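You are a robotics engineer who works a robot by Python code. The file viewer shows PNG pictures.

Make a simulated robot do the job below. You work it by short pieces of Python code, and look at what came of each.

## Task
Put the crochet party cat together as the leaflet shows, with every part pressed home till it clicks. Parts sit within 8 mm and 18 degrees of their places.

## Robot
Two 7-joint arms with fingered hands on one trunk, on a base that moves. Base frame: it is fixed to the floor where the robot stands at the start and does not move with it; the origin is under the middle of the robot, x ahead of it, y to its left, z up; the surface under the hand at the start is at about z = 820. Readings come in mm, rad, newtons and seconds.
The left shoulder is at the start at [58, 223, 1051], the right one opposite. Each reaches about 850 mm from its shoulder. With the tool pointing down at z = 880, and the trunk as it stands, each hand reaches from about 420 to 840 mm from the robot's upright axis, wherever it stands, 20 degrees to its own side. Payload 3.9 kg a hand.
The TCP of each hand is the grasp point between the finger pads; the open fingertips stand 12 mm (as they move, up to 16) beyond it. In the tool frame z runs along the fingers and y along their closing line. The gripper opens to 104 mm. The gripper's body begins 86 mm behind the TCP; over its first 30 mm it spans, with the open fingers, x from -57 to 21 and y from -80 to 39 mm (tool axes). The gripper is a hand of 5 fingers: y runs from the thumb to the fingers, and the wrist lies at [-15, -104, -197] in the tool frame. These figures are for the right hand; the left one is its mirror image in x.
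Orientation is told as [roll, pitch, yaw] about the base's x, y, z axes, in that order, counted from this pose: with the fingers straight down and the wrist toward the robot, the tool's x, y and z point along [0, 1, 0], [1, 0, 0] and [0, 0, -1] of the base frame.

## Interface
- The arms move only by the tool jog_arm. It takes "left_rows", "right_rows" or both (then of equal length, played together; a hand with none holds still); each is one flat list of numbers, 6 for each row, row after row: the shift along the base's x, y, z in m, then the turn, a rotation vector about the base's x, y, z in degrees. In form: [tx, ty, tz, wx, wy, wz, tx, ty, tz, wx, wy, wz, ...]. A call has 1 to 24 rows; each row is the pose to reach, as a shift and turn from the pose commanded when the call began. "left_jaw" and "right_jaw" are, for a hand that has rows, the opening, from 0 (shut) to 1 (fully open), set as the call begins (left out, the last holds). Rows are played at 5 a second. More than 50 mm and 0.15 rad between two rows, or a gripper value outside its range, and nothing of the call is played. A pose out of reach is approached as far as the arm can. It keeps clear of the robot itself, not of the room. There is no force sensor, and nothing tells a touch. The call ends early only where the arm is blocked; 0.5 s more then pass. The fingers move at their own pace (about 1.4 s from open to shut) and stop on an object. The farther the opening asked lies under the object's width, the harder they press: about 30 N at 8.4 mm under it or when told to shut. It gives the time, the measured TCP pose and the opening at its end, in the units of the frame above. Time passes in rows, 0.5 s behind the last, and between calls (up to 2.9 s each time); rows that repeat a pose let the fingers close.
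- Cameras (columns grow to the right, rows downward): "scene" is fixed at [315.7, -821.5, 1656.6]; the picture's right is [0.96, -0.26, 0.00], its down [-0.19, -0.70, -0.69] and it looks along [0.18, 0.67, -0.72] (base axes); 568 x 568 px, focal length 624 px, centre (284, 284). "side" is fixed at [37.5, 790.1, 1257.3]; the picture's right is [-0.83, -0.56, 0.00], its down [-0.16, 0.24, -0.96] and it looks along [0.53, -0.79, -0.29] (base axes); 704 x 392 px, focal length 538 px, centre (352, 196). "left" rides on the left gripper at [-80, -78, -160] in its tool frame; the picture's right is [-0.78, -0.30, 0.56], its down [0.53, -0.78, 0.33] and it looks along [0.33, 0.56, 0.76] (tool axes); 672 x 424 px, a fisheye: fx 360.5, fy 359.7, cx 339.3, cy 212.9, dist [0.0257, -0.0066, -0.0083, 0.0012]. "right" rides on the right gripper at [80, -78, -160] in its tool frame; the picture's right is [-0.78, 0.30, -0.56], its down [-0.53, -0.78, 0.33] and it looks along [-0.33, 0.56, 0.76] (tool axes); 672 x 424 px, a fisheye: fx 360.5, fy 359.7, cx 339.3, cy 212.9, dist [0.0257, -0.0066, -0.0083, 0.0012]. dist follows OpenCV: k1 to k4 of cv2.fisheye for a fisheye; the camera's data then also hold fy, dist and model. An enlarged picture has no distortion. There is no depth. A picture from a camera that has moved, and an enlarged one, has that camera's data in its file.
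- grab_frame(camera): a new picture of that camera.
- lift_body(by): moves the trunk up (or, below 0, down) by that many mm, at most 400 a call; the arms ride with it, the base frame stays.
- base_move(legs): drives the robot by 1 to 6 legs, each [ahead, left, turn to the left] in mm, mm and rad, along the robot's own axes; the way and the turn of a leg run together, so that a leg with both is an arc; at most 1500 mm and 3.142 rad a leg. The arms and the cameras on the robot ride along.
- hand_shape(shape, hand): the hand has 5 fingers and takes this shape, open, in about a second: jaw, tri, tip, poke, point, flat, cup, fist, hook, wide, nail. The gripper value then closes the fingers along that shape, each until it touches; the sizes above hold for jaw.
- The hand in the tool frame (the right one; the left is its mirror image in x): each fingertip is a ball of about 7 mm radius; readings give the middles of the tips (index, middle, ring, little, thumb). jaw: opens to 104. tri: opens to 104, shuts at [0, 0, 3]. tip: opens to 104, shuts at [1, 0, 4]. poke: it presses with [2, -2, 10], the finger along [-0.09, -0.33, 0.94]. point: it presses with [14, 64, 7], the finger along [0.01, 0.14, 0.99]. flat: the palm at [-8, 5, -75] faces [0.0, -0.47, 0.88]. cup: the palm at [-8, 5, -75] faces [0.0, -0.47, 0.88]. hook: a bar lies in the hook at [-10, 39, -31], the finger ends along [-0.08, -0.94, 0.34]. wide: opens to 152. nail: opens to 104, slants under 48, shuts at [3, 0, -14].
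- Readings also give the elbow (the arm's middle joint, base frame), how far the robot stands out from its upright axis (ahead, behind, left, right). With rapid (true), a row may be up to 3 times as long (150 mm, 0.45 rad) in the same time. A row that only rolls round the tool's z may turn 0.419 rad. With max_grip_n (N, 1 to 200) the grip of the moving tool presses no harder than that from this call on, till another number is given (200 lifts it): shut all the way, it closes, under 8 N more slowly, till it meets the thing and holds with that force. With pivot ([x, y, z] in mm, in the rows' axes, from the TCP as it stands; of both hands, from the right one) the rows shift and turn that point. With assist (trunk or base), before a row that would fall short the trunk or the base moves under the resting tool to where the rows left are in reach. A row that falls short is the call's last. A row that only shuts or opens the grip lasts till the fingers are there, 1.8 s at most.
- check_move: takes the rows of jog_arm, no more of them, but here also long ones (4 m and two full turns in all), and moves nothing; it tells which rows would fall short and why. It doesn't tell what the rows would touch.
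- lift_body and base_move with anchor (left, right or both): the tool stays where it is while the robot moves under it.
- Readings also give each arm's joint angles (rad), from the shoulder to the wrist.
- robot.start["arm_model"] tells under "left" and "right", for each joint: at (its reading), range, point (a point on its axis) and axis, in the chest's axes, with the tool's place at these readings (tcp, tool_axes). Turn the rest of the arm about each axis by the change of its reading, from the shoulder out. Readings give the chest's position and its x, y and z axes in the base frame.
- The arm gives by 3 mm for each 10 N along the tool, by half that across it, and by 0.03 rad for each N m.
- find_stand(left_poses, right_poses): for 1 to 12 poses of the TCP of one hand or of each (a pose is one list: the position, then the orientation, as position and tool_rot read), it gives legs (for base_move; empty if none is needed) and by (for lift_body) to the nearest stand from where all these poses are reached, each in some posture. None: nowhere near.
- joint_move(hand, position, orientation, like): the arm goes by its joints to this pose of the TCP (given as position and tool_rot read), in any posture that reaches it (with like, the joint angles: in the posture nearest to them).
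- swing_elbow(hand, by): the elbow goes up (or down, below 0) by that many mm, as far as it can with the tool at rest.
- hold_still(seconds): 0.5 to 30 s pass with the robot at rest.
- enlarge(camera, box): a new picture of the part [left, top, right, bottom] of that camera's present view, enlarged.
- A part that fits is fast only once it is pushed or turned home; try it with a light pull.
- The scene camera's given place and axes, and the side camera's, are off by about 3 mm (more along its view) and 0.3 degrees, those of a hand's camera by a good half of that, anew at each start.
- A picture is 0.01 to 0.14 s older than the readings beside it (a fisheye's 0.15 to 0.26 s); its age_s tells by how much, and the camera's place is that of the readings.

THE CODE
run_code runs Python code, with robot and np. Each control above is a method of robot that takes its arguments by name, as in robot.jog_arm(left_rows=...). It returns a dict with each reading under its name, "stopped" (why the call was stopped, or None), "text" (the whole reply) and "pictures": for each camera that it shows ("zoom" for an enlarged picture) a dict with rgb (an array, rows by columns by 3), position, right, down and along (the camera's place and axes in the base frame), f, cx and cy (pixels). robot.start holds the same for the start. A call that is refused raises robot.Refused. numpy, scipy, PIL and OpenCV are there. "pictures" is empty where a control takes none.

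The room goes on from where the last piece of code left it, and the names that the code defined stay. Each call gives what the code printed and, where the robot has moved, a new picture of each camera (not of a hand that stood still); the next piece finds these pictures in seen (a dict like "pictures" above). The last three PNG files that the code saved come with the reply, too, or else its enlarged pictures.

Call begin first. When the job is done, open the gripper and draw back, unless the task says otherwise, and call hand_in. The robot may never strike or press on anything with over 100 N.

Request:
begin()

```text
The code runs in /workdir/runs/start0.
clock: 0.0
left_position: [459.8, 48.9, 1182.6]
left_tool_rot: [0.001, 0.002, -0.001]
left_finger_gap: 103.8
left_shape: jaw
left_fingertips: [[-6.3, 57.4, 2.9], [10.6, 58.9, 3.9], [27.9, 59.9, -0.1], [42.9, 57.4, -18.7], [-0.1, -59.6, 2.2]]
left_joint angles: [2.227, 0.332, -1.077, 1.588, 1.414, -2.011, 1.185]
left_elbow: [333.6, 312.9, 1207.9]
right_position: [341.7, -334.4, 1176.8]
right_tool_rot: [0.001, 0.001, 0.0]
right_finger_gap: 103.5
right_shape: jaw
right_fingertips: [[6.4, 58.1, 2.6], [-10.9, 58.9, 5.2], [-27.9, 59.3, -0.1], [-43.4, 57.0, -18.0], [0.0, -59.2, 1.5]]
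right_joint angles: [2.473, 1.218, -1.169, 1.936, 1.789, -2.011, 0.771]
right_elbow: [148.6, -524.3, 1145.5]
trunk travel left (down, up): [-175.0, 216.0]
robot x, y, heading: [-0.3, 1.6, -0.0]
stands out: [536.0, 424.0, 386.0, 598.0]
chest position: [19.1, -1.4, 1057.9]
chest axes: [[0.9858, 0.0002, -0.1677], [0.0, 1.0, 0.0014], [0.1677, -0.0014, 0.9858]]
at 0 s; pictures: scene, right, left, side
```

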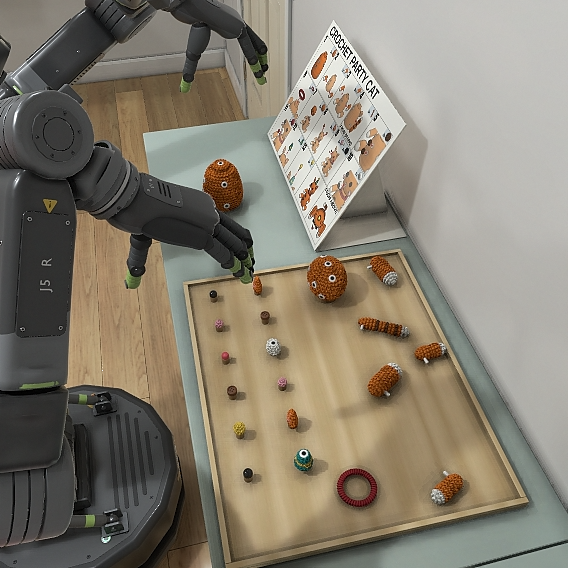

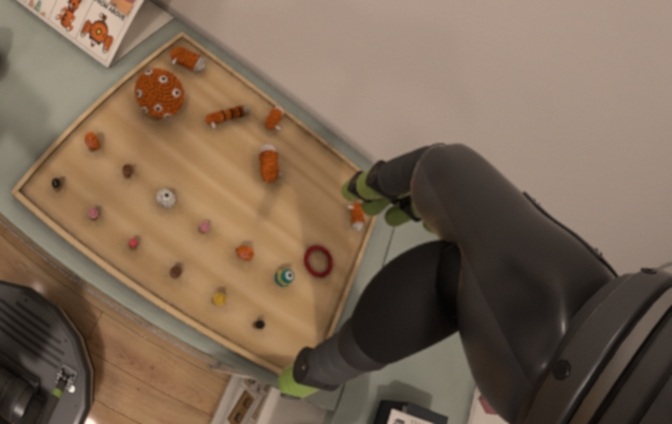

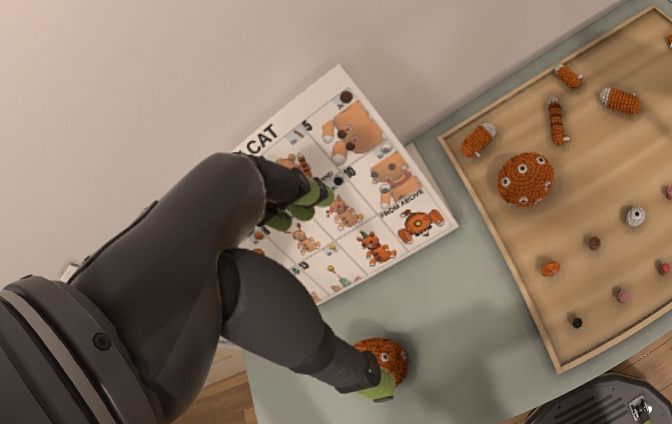

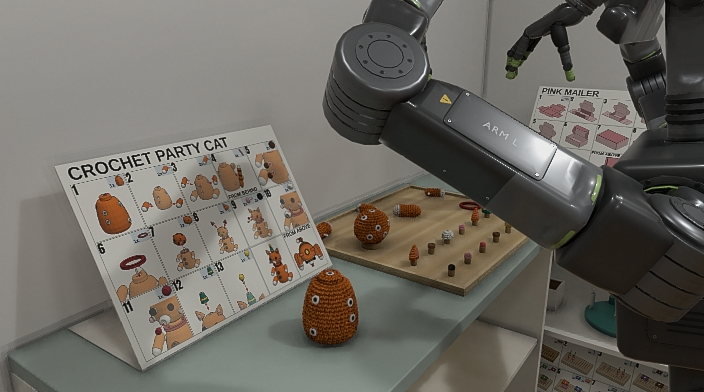

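```python
from PIL import Image
import json
def save(p,name,scale=1):
    im=Image.fromarray(np.asarray(p['rgb']).astype(np.uint8))
    if scale!=1: im=im.resize((int(im.width*scale),int(im.height*scale)),Image.LANCZOS)
    im.save(name)
print(robot.start.keys())
print(robot.start['arm_model'])
r=robot.enlarge(camera='side',box=[50,115,340,380]); print(r['text']); z=r['pictures']['zoom']; print(z['rgb'].shape); save(z,'a.png')
r=robot.enlarge(camera='scene',box=[255,10,415,260]); z=r['pictures']['zoom']; print(z['rgb'].shape); save(z,'b.png')
print({k:v for k,v in z.items() if k!='rgb'})
```

```text
dict_keys(['stopped', 'text', 'clock', 'left_position', 'left_tool_rot', 'left_finger_gap', 'left_shape', 'left_fingertips', 'left_joint angles', 'left_elbow', 'right_position', 'right_tool_rot', 'right_finger_gap', 'right_shape', 'right_fingertips', 'right_joint angles', 'right_elbow', 'trunk travel left (down, up)', 'robot x, y, heading', 'stands out', 'chest position', 'chest axes', 'pictures', 'arm_model'])
{'left': {'at': [2.22652, 0.33144, -1.07687, 1.58773, 1.41441, -2.01027, 1.18421], 'range': [[-1.15192, 2.96706], [-0.40143, 2.56563], [-2.56563, 2.56563], [0.03491, 2.51327], [-2.86234, 2.86234], [-2.00713, 2.00713], [-3.00197, 3.00197]], 'point': [[38.7, 155.0, 0.2], [38.7, 224.5, 0.2], [112.3, 256.6, 56.9], [282.8, 314.7, 200.2], [290.4, 240.0, 264.3], [274.9, 67.8, 375.7], [314.9, 67.7, 338.0]], 'axis': [[-0.0002, -1.0, 0.0014], [-0.6107, 0.0012, 0.7919], [-0.7488, -0.3261, -0.577], [0.6598, -0.4492, -0.6024], [0.0754, 0.8372, -0.5417], [-0.6358, -0.3782, -0.6729], [-0.7273, 0.0014, 0.6864]], 'slides': [False, False, False, False, False, False, False], 'tcp': [411.0, 52.5, 198.8], 'tool_axes': [[0.0001, 1.0, -0.0019], [0.9858, 0.0002, 0.1677], [0.1677, -0.0019, -0.9858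]]}, 'right': {'at': [2.474, 1.21911, -1.16867, 1.93574, 1.78879, -2.01062, 0.77109], 'range': [[-1.15192, 2.96706], [-0.40143, 2.56563], [-2.56563, 2.56563], [0.03491, 2.51327], [-2.86234, 2.86234], [-2.00713, 2.00713], [-3.00197, 3.00197]], 'point': [[38.6, -152.1, 0.7], [38.6, -221.6, 0.8], [59.5, -313.8, 27.5], [112.8, -522.6, 108.3], [131.6, -476.7, 193.8], [159.5, -346.7, 350.7], [199.5, -346.8, 312.9]], 'axis': [[-0.0002, -1.0, 0.0014], [0.786, -0.001, -0.6182], [0.2128, -0.9384, 0.2721], [-0.9505, -0.1342, 0.2803], [0.1357, 0.6322, 0.7628], [0.4785, -0.716, 0.5083], [0.7272, -0.0013, -0.6864]], 'slides': [False, False, False, False, False, False, False], 'tcp': [295.5, -332.0, 173.7], 'tool_axes': [[-0.0002, 1.0, -0.0021], [0.9858, 0.0005, 0.1677], [0.1677, -0.002, -0.9858]]}}
1.48 times; it has an f, cx and cy of its own
(392, 704, 3)
(568, 568, 3)
{'position': array([ 315.7, -821.5, 1656.6]), 'right': array([ 0.9648, -0.2631,  0.    ]), 'down': array([-0.1904, -0.6983, -0.6901]), 'along': array([ 0.1815,  0.6658, -0.7237]), 'f': 1417.7, 'cx': 168.1, 'cy': 622.5, 'age_s': 0.07}
at 0 s; pictures: a.png, b.png
```

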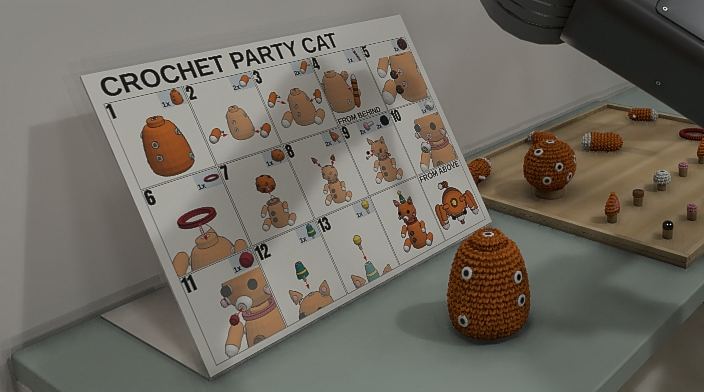

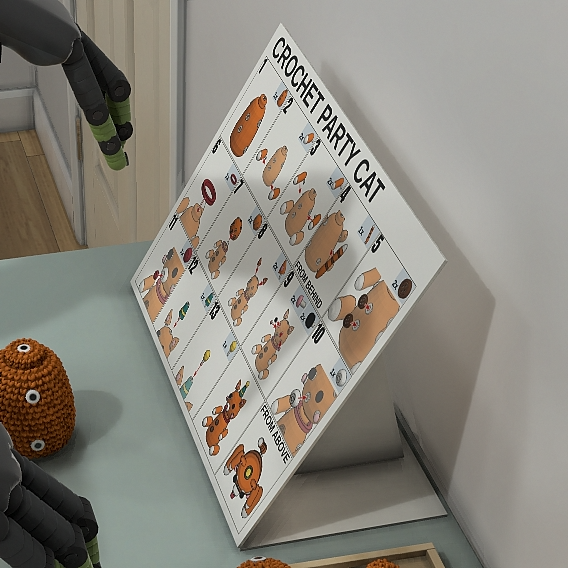

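```python
def zoom(cam,box,name=None,scale=1):
    r=robot.enlarge(camera=cam,box=[int(v) for v in box]); z=r['pictures']['zoom']
    if name: save(z,name,scale)
    return z
zoom('side',[65,165,195,245],'a.png',1.5)
zoom('side',[175,135,305,215],'b.png',1.5)
zoom('side',[95,225,225,305],'c.png',1.5)
```

```text
at 0 s; pictures: a.png, b.png, c.png
```

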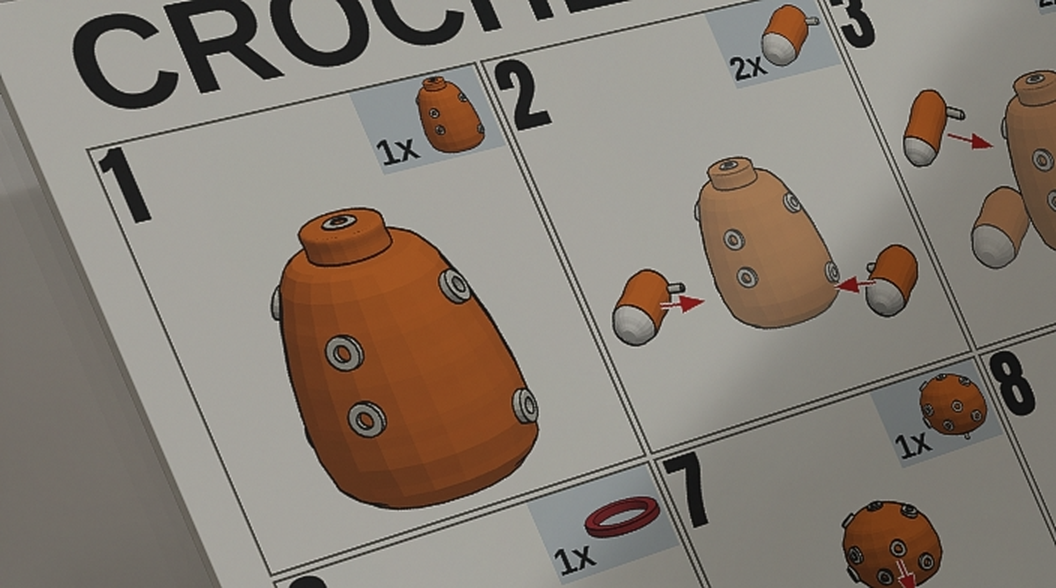

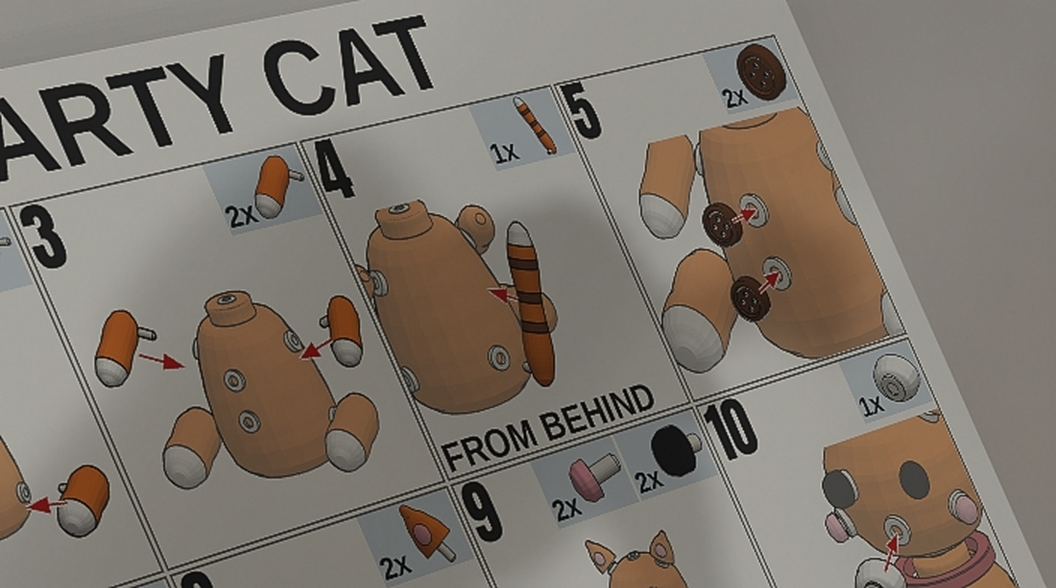

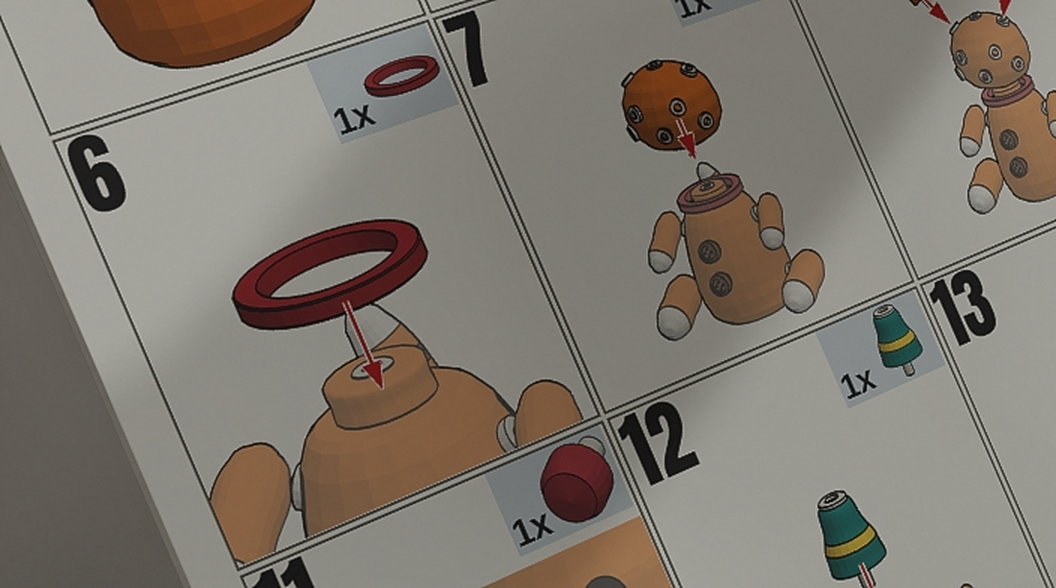

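```python
zoom('side',[195,180,325,260],'a.png',1.5)
zoom('side',[115,275,255,365],'b.png',1.5)
zoom('side',[225,225,345,300],'c.png',1.5)
```

```text
at 0 s; pictures: a.png, b.png, c.png
```

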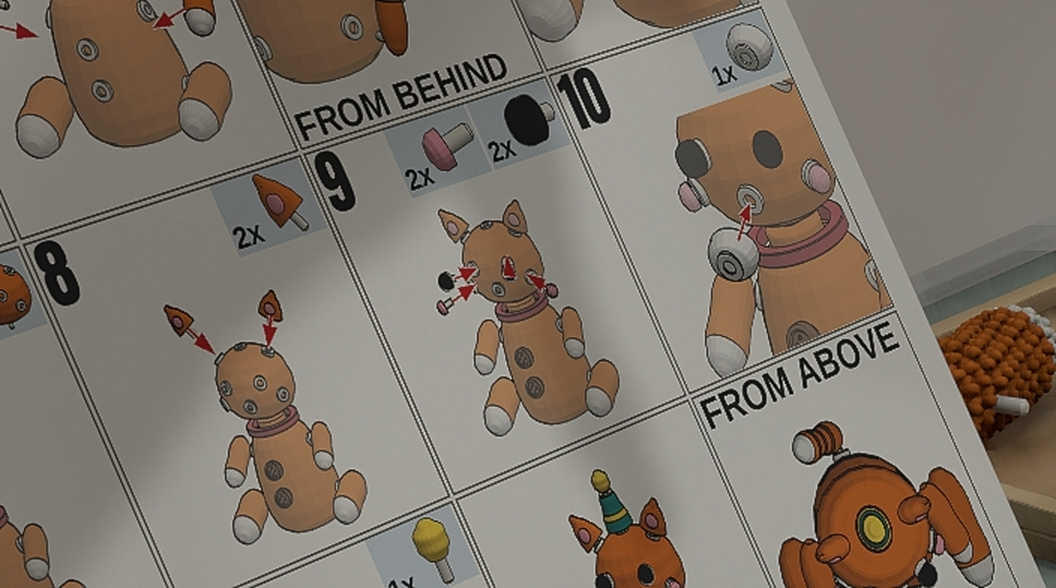

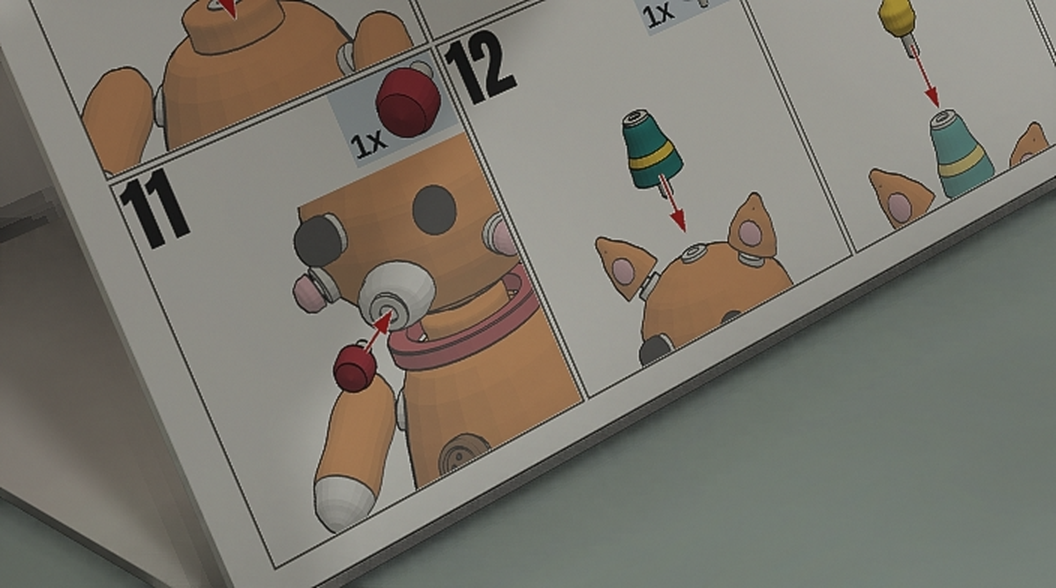

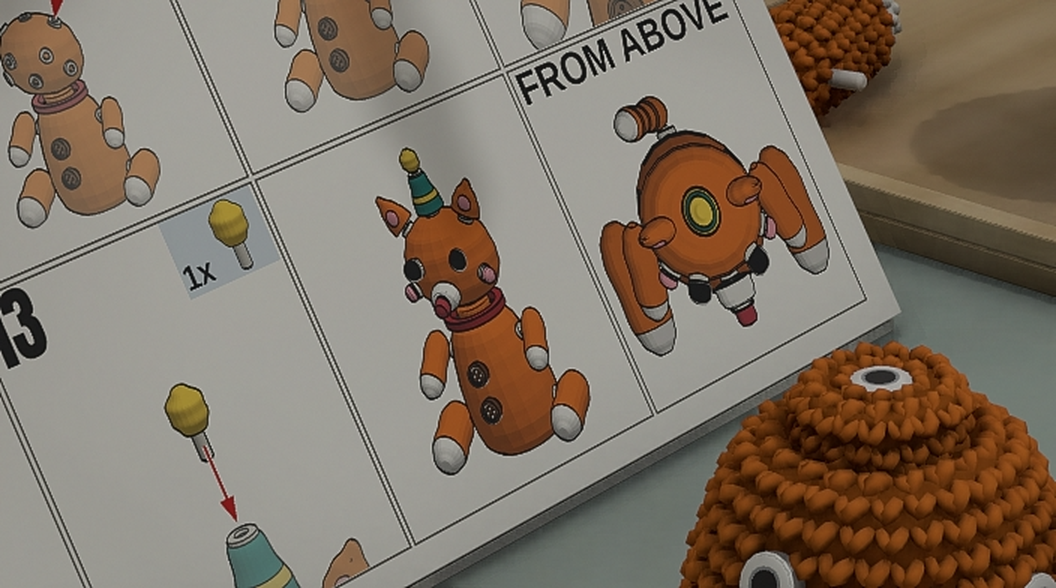

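```python
zoom('scene',[190,245,360,415],'a.png',1.6)
zoom('scene',[300,240,470,410],'b.png',1.6)
zoom('scene',[205,375,385,555],'c.png',1.6)
```

```text
at 0 s; pictures: a.png, b.png, c.png
```

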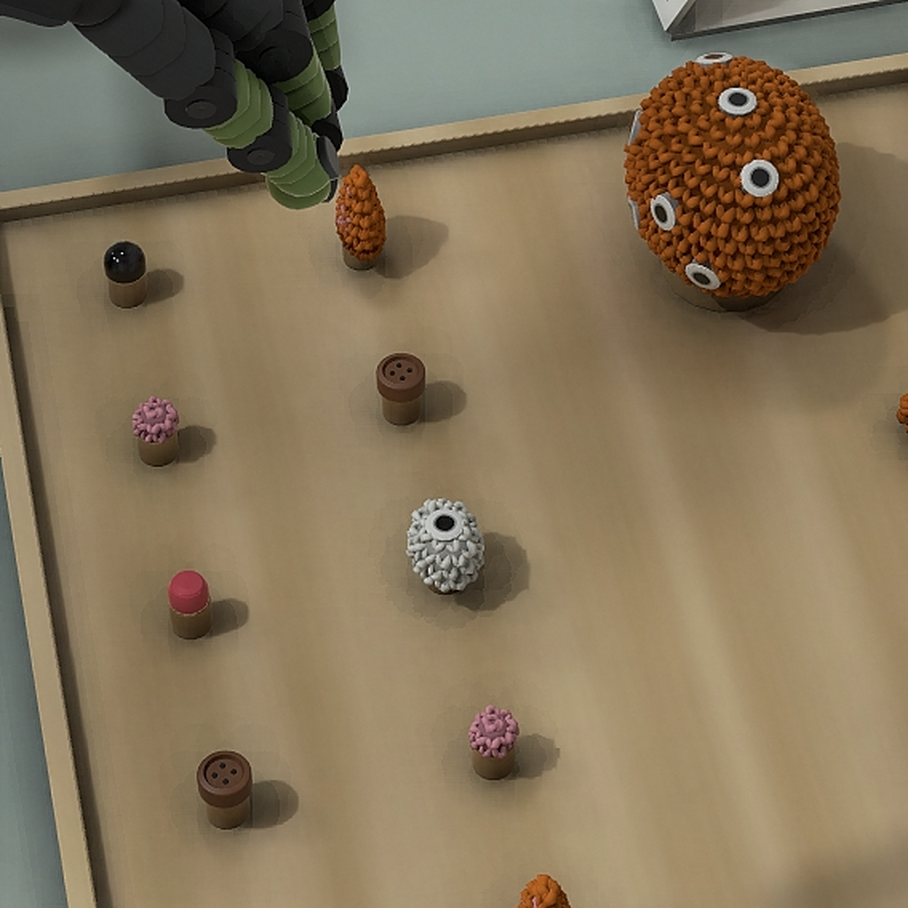

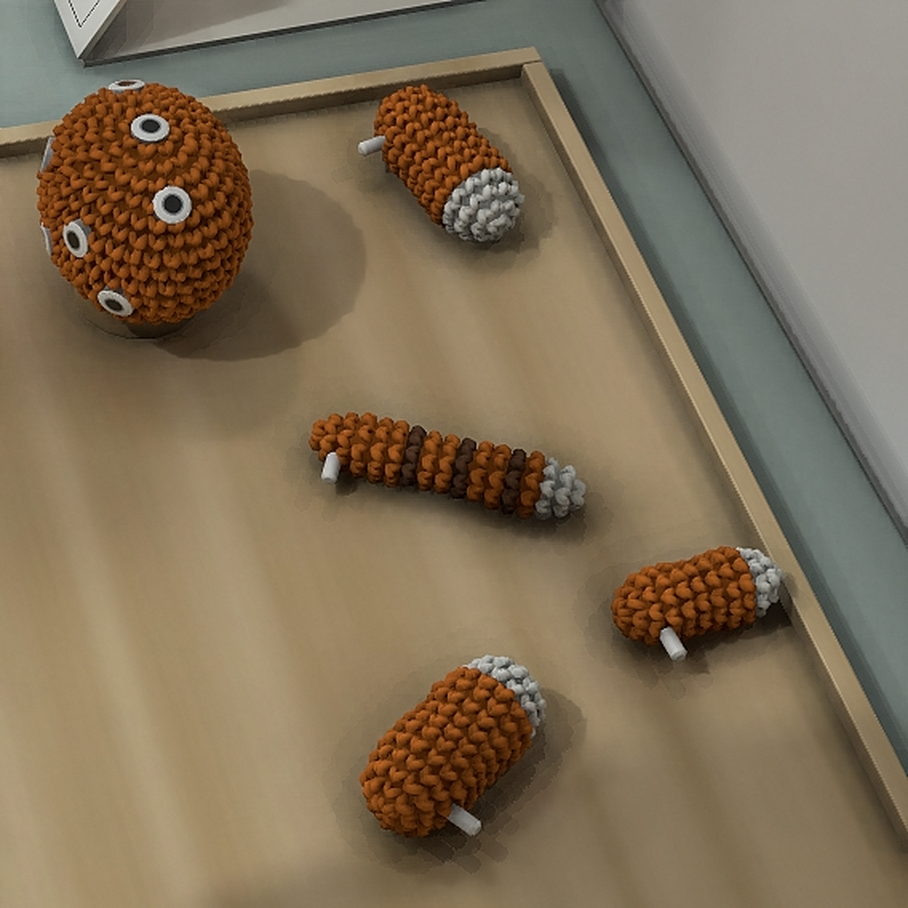

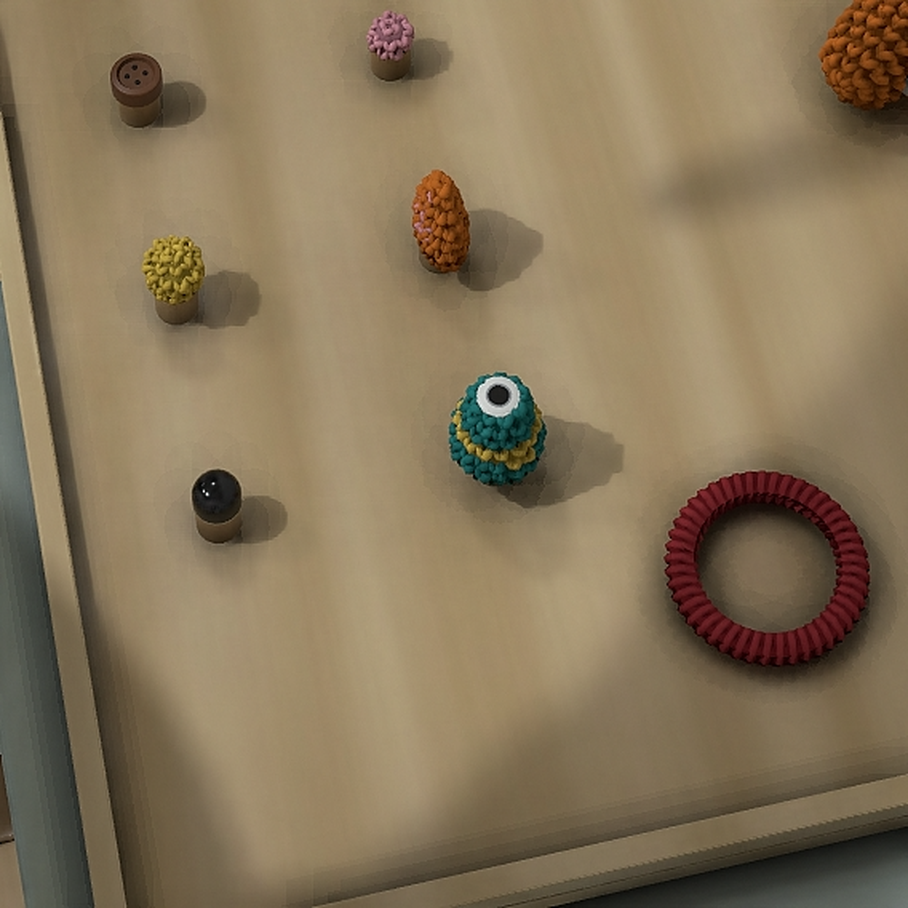

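```python
zoom('side',[250,260,410,355],'a.png',1.6)
zoom('side',[330,180,450,255],'b.png',1.6)
zoom('side',[400,195,530,290],'c.png',1.6)
```

```text
at 0 s; pictures: a.png, b.png, c.png
```

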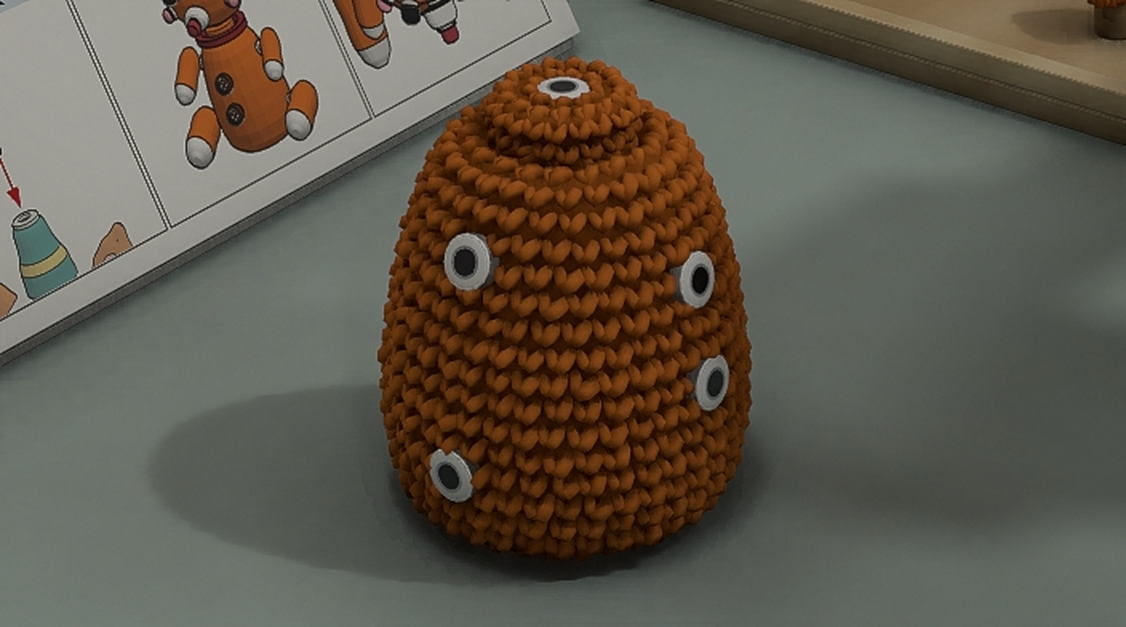

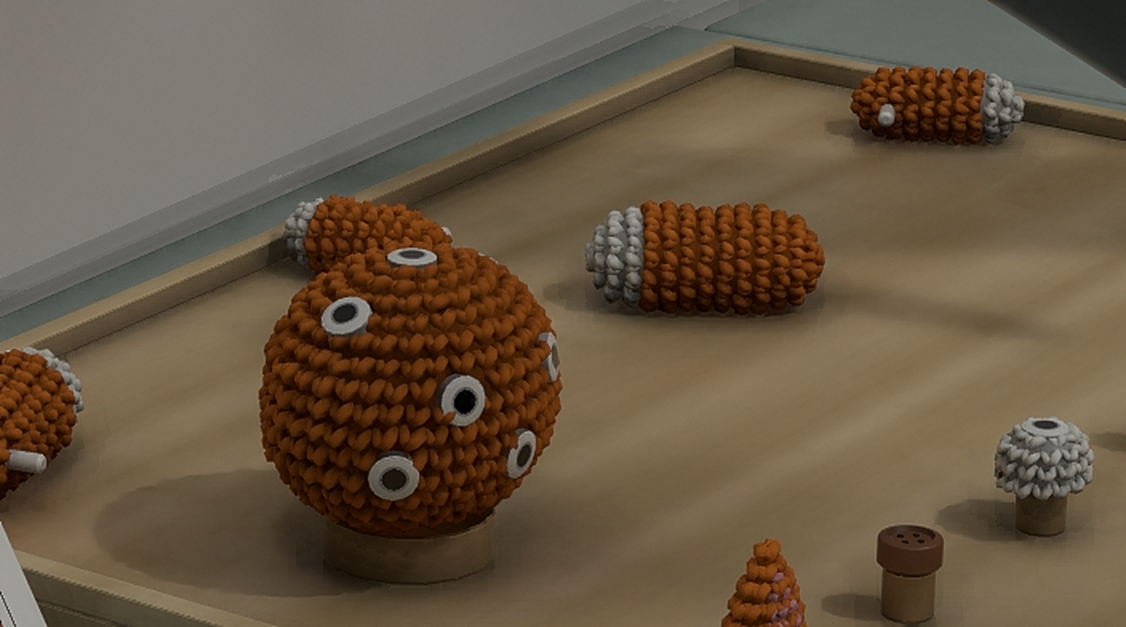

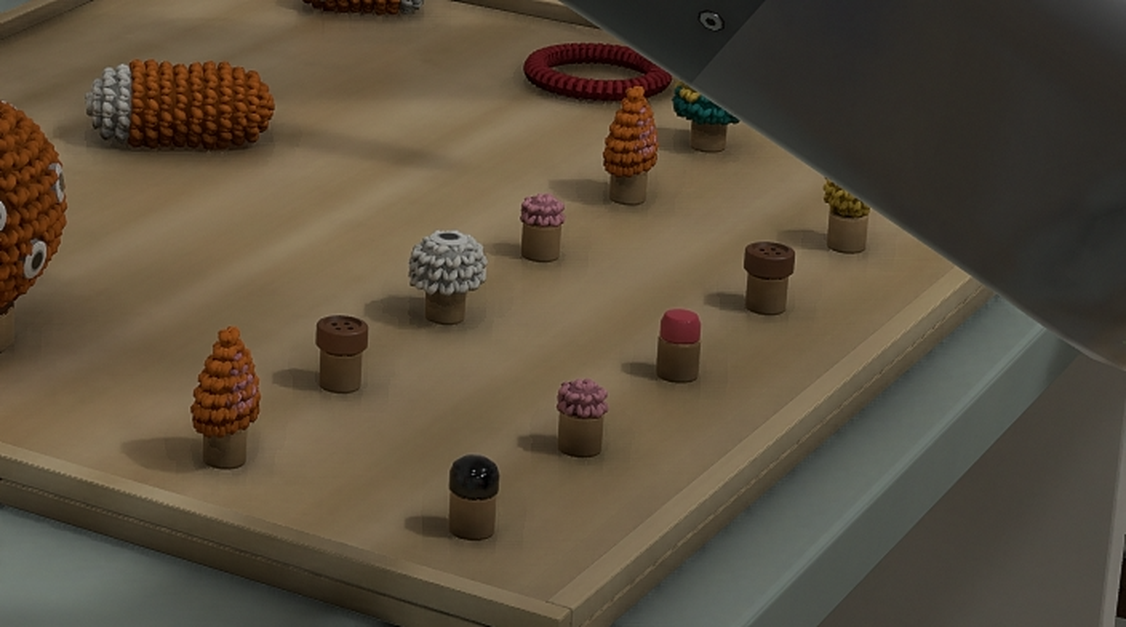

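```python
import cv2
from PIL import ImageDraw
from scipy.spatial.transform import Rotation as Rot
np.set_printoptions(precision=2,suppress=True,linewidth=150)
def nrm(v):
    v=np.asarray(v,float); return v/np.linalg.norm(v)
def camR(p):
    M=np.stack([p['right'],p['down'],p['along']],1).astype(float)
    U,_,Vt=np.linalg.svd(M); return U@Vt
def ray(p,u,v):
    if p.get('model') and 'fish' in str(p.get('model')):
        K=np.array([[p['f'],0,p['cx']],[0,p['fy'],p['cy']],[0,0,1.]])
        q=cv2.fisheye.undistortPoints(np.array([[[u,v]]],float),K,np.array(p['dist'],float))[0,0]
        d=np.array([q[0],q[1],1.])
    else:
        d=np.array([(u-p['cx'])/p['f'],(v-p['cy'])/p.get('fy',p['f']),1.])
    return np.array(p['position'],float),nrm(camR(p)@d)
def proj(p,X):
    X=np.atleast_2d(np.asarray(X,float)); q=(X-np.array(p['position']))@camR(p)
    if p.get('model') and 'fish' in str(p.get('model')):
        r=np.hypot(q[:,0],q[:,1]); th=np.arctan2(r,q[:,2]); k=p['dist']
        td=th*(1+k[0]*th**2+k[1]*th**4+k[2]*th**6+k[3]*th**8)
        o=np.stack([p['f']*td*q[:,0]/r+p['cx'],p['fy']*td*q[:,1]/r+p['cy']],1)
    else:
        o=np.stack([p['f']*q[:,0]/q[:,2]+p['cx'],p.get('fy',p['f'])*q[:,1]/q[:,2]+p['cy']],1)
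    return o[0] if len(o)==1 else o
def tri(obs):
    A=np.zeros((3,3));b=np.zeros(3);rs=[]
    for p,u,v in obs:
        o,d=ray(p,u,v);M=np.eye(3)-np.outer(d,d);A+=M;b+=M@o;rs.append((o,M))
    X=np.linalg.solve(A,b)
    return X,np.array([np.linalg.norm(M@(X-o)) for o,M in rs])
def onz(p,u,v,z):
    o,d=ray(p,u,v); return o+d*(z-o[2])/d[2]
for k,p in robot.start['pictures'].items(): print(k,{a:b for a,b in p.items() if a!='rgb'})
zs=zoom('scene',[175,140,270,235],'a.png')
zd=zoom('side',[250,260,410,355],'b.png')
print({a:b for a,b in zd.items() if a!='rgb'})
```

```text
scene {'position': array([ 315.7, -821.5, 1656.6]), 'right': array([ 0.96, -0.26,  0.  ]), 'down': array([-0.19, -0.7 , -0.69]), 'along': array([ 0.18,  0.67, -0.72]), 'f': 624.0, 'cx': 284.0, 'cy': 284.0, 'age_s': 0.07}
right {'position': array([ 263.3, -256.5, 1336. ]), 'right': array([ 0.3 , -0.78,  0.56]), 'down': array([-0.78, -0.54, -0.33]), 'along': array([ 0.55, -0.33, -0.76]), 'f': 360.5, 'cx': 339.3, 'cy': 212.9, 'fy': 359.7, 'dist': array([ 0.03, -0.01, -0.01,  0.  ]), 'model': 'fisheye', 'age_s': 0.2}
left {'position': array([ 380.4,  -29.8, 1342.9]), 'right': array([-0.3 , -0.78, -0.56]), 'down': array([-0.78,  0.54, -0.33]), 'along': array([ 0.56,  0.33, -0.76]), 'f': 360.5, 'cx': 339.3, 'cy': 212.9, 'fy': 359.7, 'dist': array([ 0.03, -0.01, -0.01,  0.  ]), 'model': 'fisheye', 'age_s': 0.18}
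side {'position': array([  37.5,  790.1, 1257.3]), 'right': array([-0.83, -0.56,  0.  ]), 'down': array([-0.16,  0.24, -0.96]), 'along': array([ 0.53, -0.79, -0.29]), 'f': 538.5, 'cx': 352.0, 'cy': 196.0, 'age_s': 0.071}
{'position': array([  37.5,  790.1, 1257.3]), 'right': array([-0.83, -0.56,  0.  ]), 'down': array([-0.16,  0.24, -0.96]), 'along': array([ 0.53, -0.79, -0.29]), 'f': 2222.0, 'cx': 442.8, 'cy': -264.1, 'age_s': 0.071}
at 0 s; pictures: a.png, b.png
```

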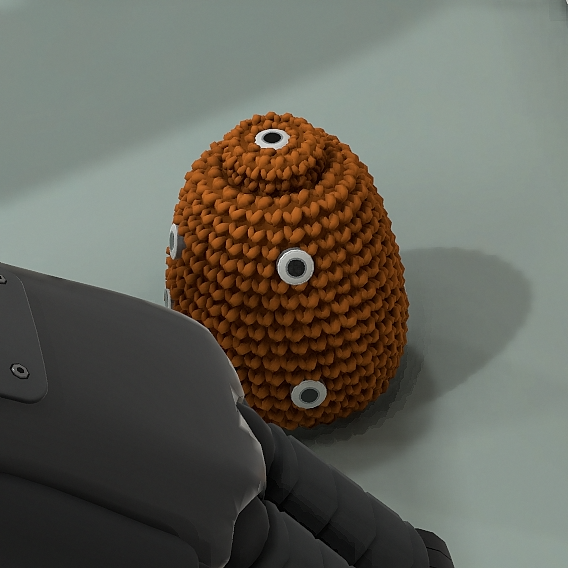

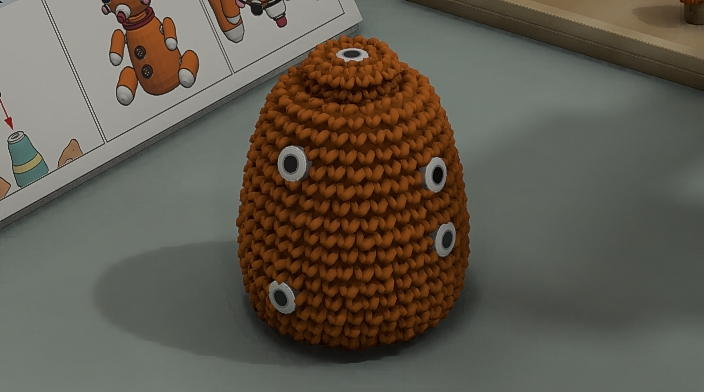

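```python
print(tri([(zs,272,137.5),(zd,352,53.5)]))
print(tri([(zs,172,241),(zd,437.5,174.5)]))
S0=robot.start['pictures']
# zoom pictures of tray
zs1=zoom('scene',[190,245,360,415]); zs3=zoom('scene',[205,375,385,555]); zs2=zoom('scene',[300,240,470,410])
zd2=zoom('side',[330,180,450,255]); zd3=zoom('side',[400,195,530,290])
k=1.6
def T(*a): return tri([(p,u/k,v/k) for p,u,v in a])
print('head top',T((zs1,737,99),(zd2,411,256)))
print('muzzle top',T((zs1,444,523),(zd3,449,236)))
print('btn1',T((zs1,401,370),(zd3,342,324)))
print('btn2',T((zs1,224,773),(zd3,769,250)))
print('eye1',T((zs1,124,260),(zd3,474,476)))
print('cheek1',T((zs1,155,418),(zd3,582,397)))
print('nose',T((zs1,188,588),(zd3,680,324)))
print('cheek2',T((zs1,493,729),(zd3,543,209)))
print('ear1 tip',T((zs1,357,170),(zd3,230,330)))
print('ear2 tip',T((zs3,436,175),(zd3,636,90)))
print('eye1 base',T((zs1,128,294),(zd3,472,530)))
print('body bottom', onz(zd,352,340,820))
```

```text
(array([464.97, 210.35, 920.85]), array([0.8, 0.8]))
(array([427.87, 211.46, 884.72]), array([0.85, 0.85]))
head top (array([ 588.38, -104.85,  906.2 ]), array([0.89, 0.89]))
muzzle top (array([ 463.57, -208.24,  855.76]), array([1.03, 1.03]))
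btn1 (array([ 467.31, -138.72,  848.11]), array([1.06, 1.06]))
btn2 (array([ 380.88, -273.69,  847.65]), array([1.01, 1.01]))
eye1 (array([391.15, -64.85, 844.67]), array([0.99, 0.99]))
cheek1 (array([ 387.8 , -134.45,  844.39]), array([1.05, 1.05]))
nose (array([ 384.26, -203.64,  844.9 ]), array([1.18, 1.18]))
cheek2 (array([ 460.08, -277.46,  844.54]), array([1.23, 1.23]))
ear1 tip (array([470.22, -68.6 , 869.37]), array([1.29, 1.29]))
ear2 tip (array([ 455.61, -345.29,  868.77]), array([1.24, 1.24]))
eye1 base (array([391.  , -65.15, 828.2 ]), array([1.07, 1.07]))
body bottom [451.13 230.32 820.  ]
at 0 s; pictures: 020_zoom.png, 021_zoom.png, 022_zoom.png
```

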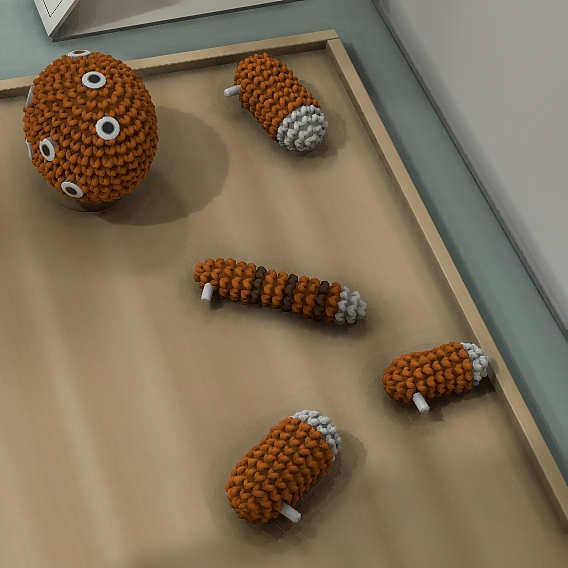

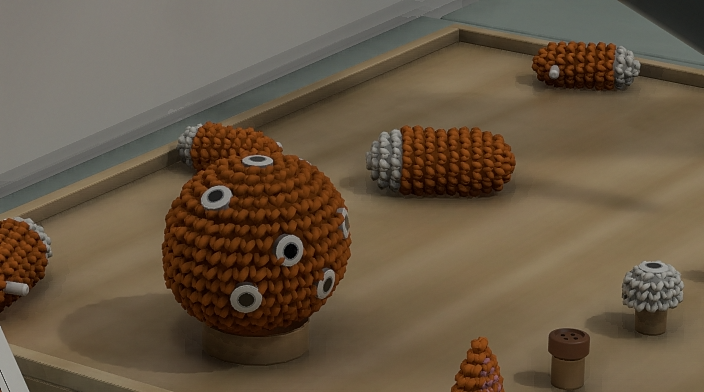

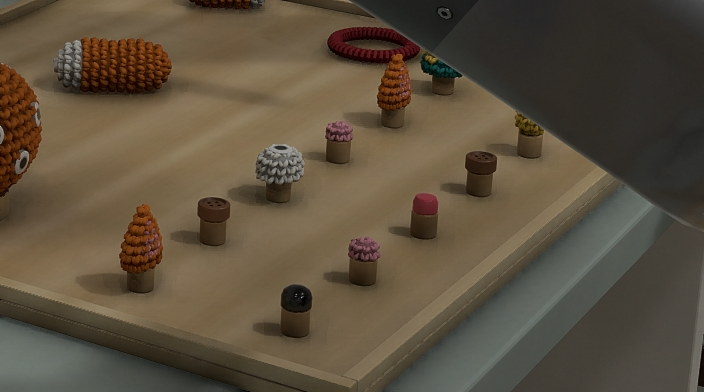

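```python
la=zoom('side',[50,115,340,380]); lb=zoom('scene',[255,10,415,260])
C=[tri([(la,80,75),(lb,280,23)]),tri([(la,400,15),(lb,446,259)]),tri([(la,492,221),(lb,239,547)]),tri([(la,211,376),(lb,130,282)])]
for c in C: print(c)
LC=np.array([c[0] for c in C])
print([np.linalg.norm(LC[i]-LC[(i+1)%4]) for i in range(4)])
# homography mosaic from side camera
W,H=2400,int(2400*np.linalg.norm(LC[1]-LC[2])/np.linalg.norm(LC[0]-LC[1]))
dirs=np.array([ray(la,u,v)[1] for u,v in [(80,75),(400,15),(492,221),(211,376)]])
mos=np.zeros((H,W,3),np.float32);wt=np.zeros((H,W),np.float32)
for x0 in (50,130,210):
  for y0 in (118,168,218,268,315):
    z=zoom('side',[x0,y0,x0+126,y0+70])
    px=proj(z,np.array(z['position'])+dirs*800).astype(np.float32)
    Hm=cv2.getPerspectiveTransform(px,np.float32([[0,0],[W,0],[W,H],[0,H]]))
    m=np.zeros(z['rgb'].shape[:2],np.float32);m[3:-3,3:-3]=1
    mos+=cv2.warpPerspective(z['rgb'].astype(np.float32)*m[...,None],Hm,(W,H),flags=cv2.INTER_LINEAR);wt+=cv2.warpPerspective(m,Hm,(W,H))
mos=np.clip(mos/np.maximum(wt,1e-3)[...,None]*1.5,0,255).astype(np.uint8)
Image.fromarray(mos).save('leaf_full.png')
Image.fromarray(mos).resize((W*2//3,H*2//3),Image.LANCZOS).save('a.png')
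```

```text
(array([ 764.54,  426.08, 1084.02]), array([0.49, 0.49]))
(array([ 753.91,    8.04, 1083.54]), array([1.23, 1.23]))
(array([604.78,  11.95, 825.63]), array([1.14, 1.14]))
(array([615.39, 429.74, 825.97]), array([0.01, 0.01]))
[np.float64(418.17502093750335), np.float64(297.951665099018), np.float64(417.92488397222417), np.float64(298.0761348269889)]
at 0 s; pictures: a.png
```

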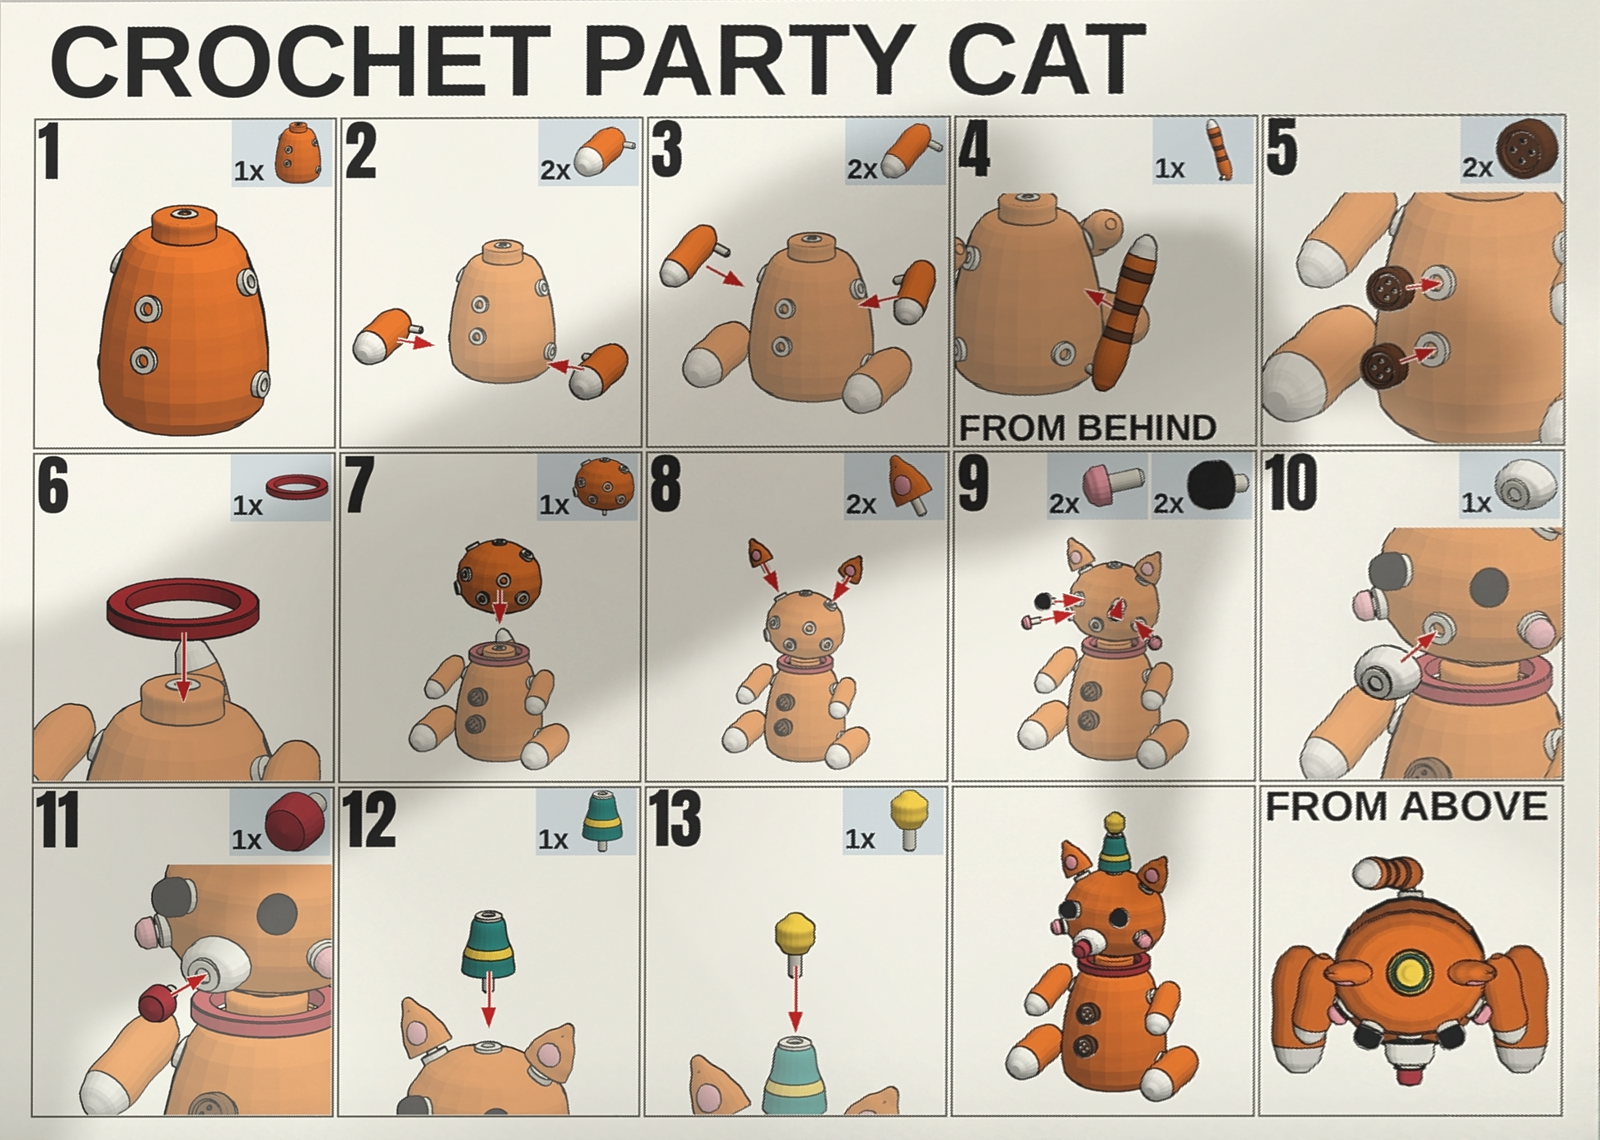

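```python
im=Image.fromarray(mos)
im.crop((1420,1170,2360,1690)).resize((1880,1040),Image.LANCZOS).save('a.png')
im.crop((960,170,1900,680)).resize((1880,1020),Image.LANCZOS).save('b.png')
im.crop((40,170,980,680)).resize((1880,1020),Image.LANCZOS).save('c.png')
```

```text
at 0 s; pictures: a.png, b.png, c.png
```

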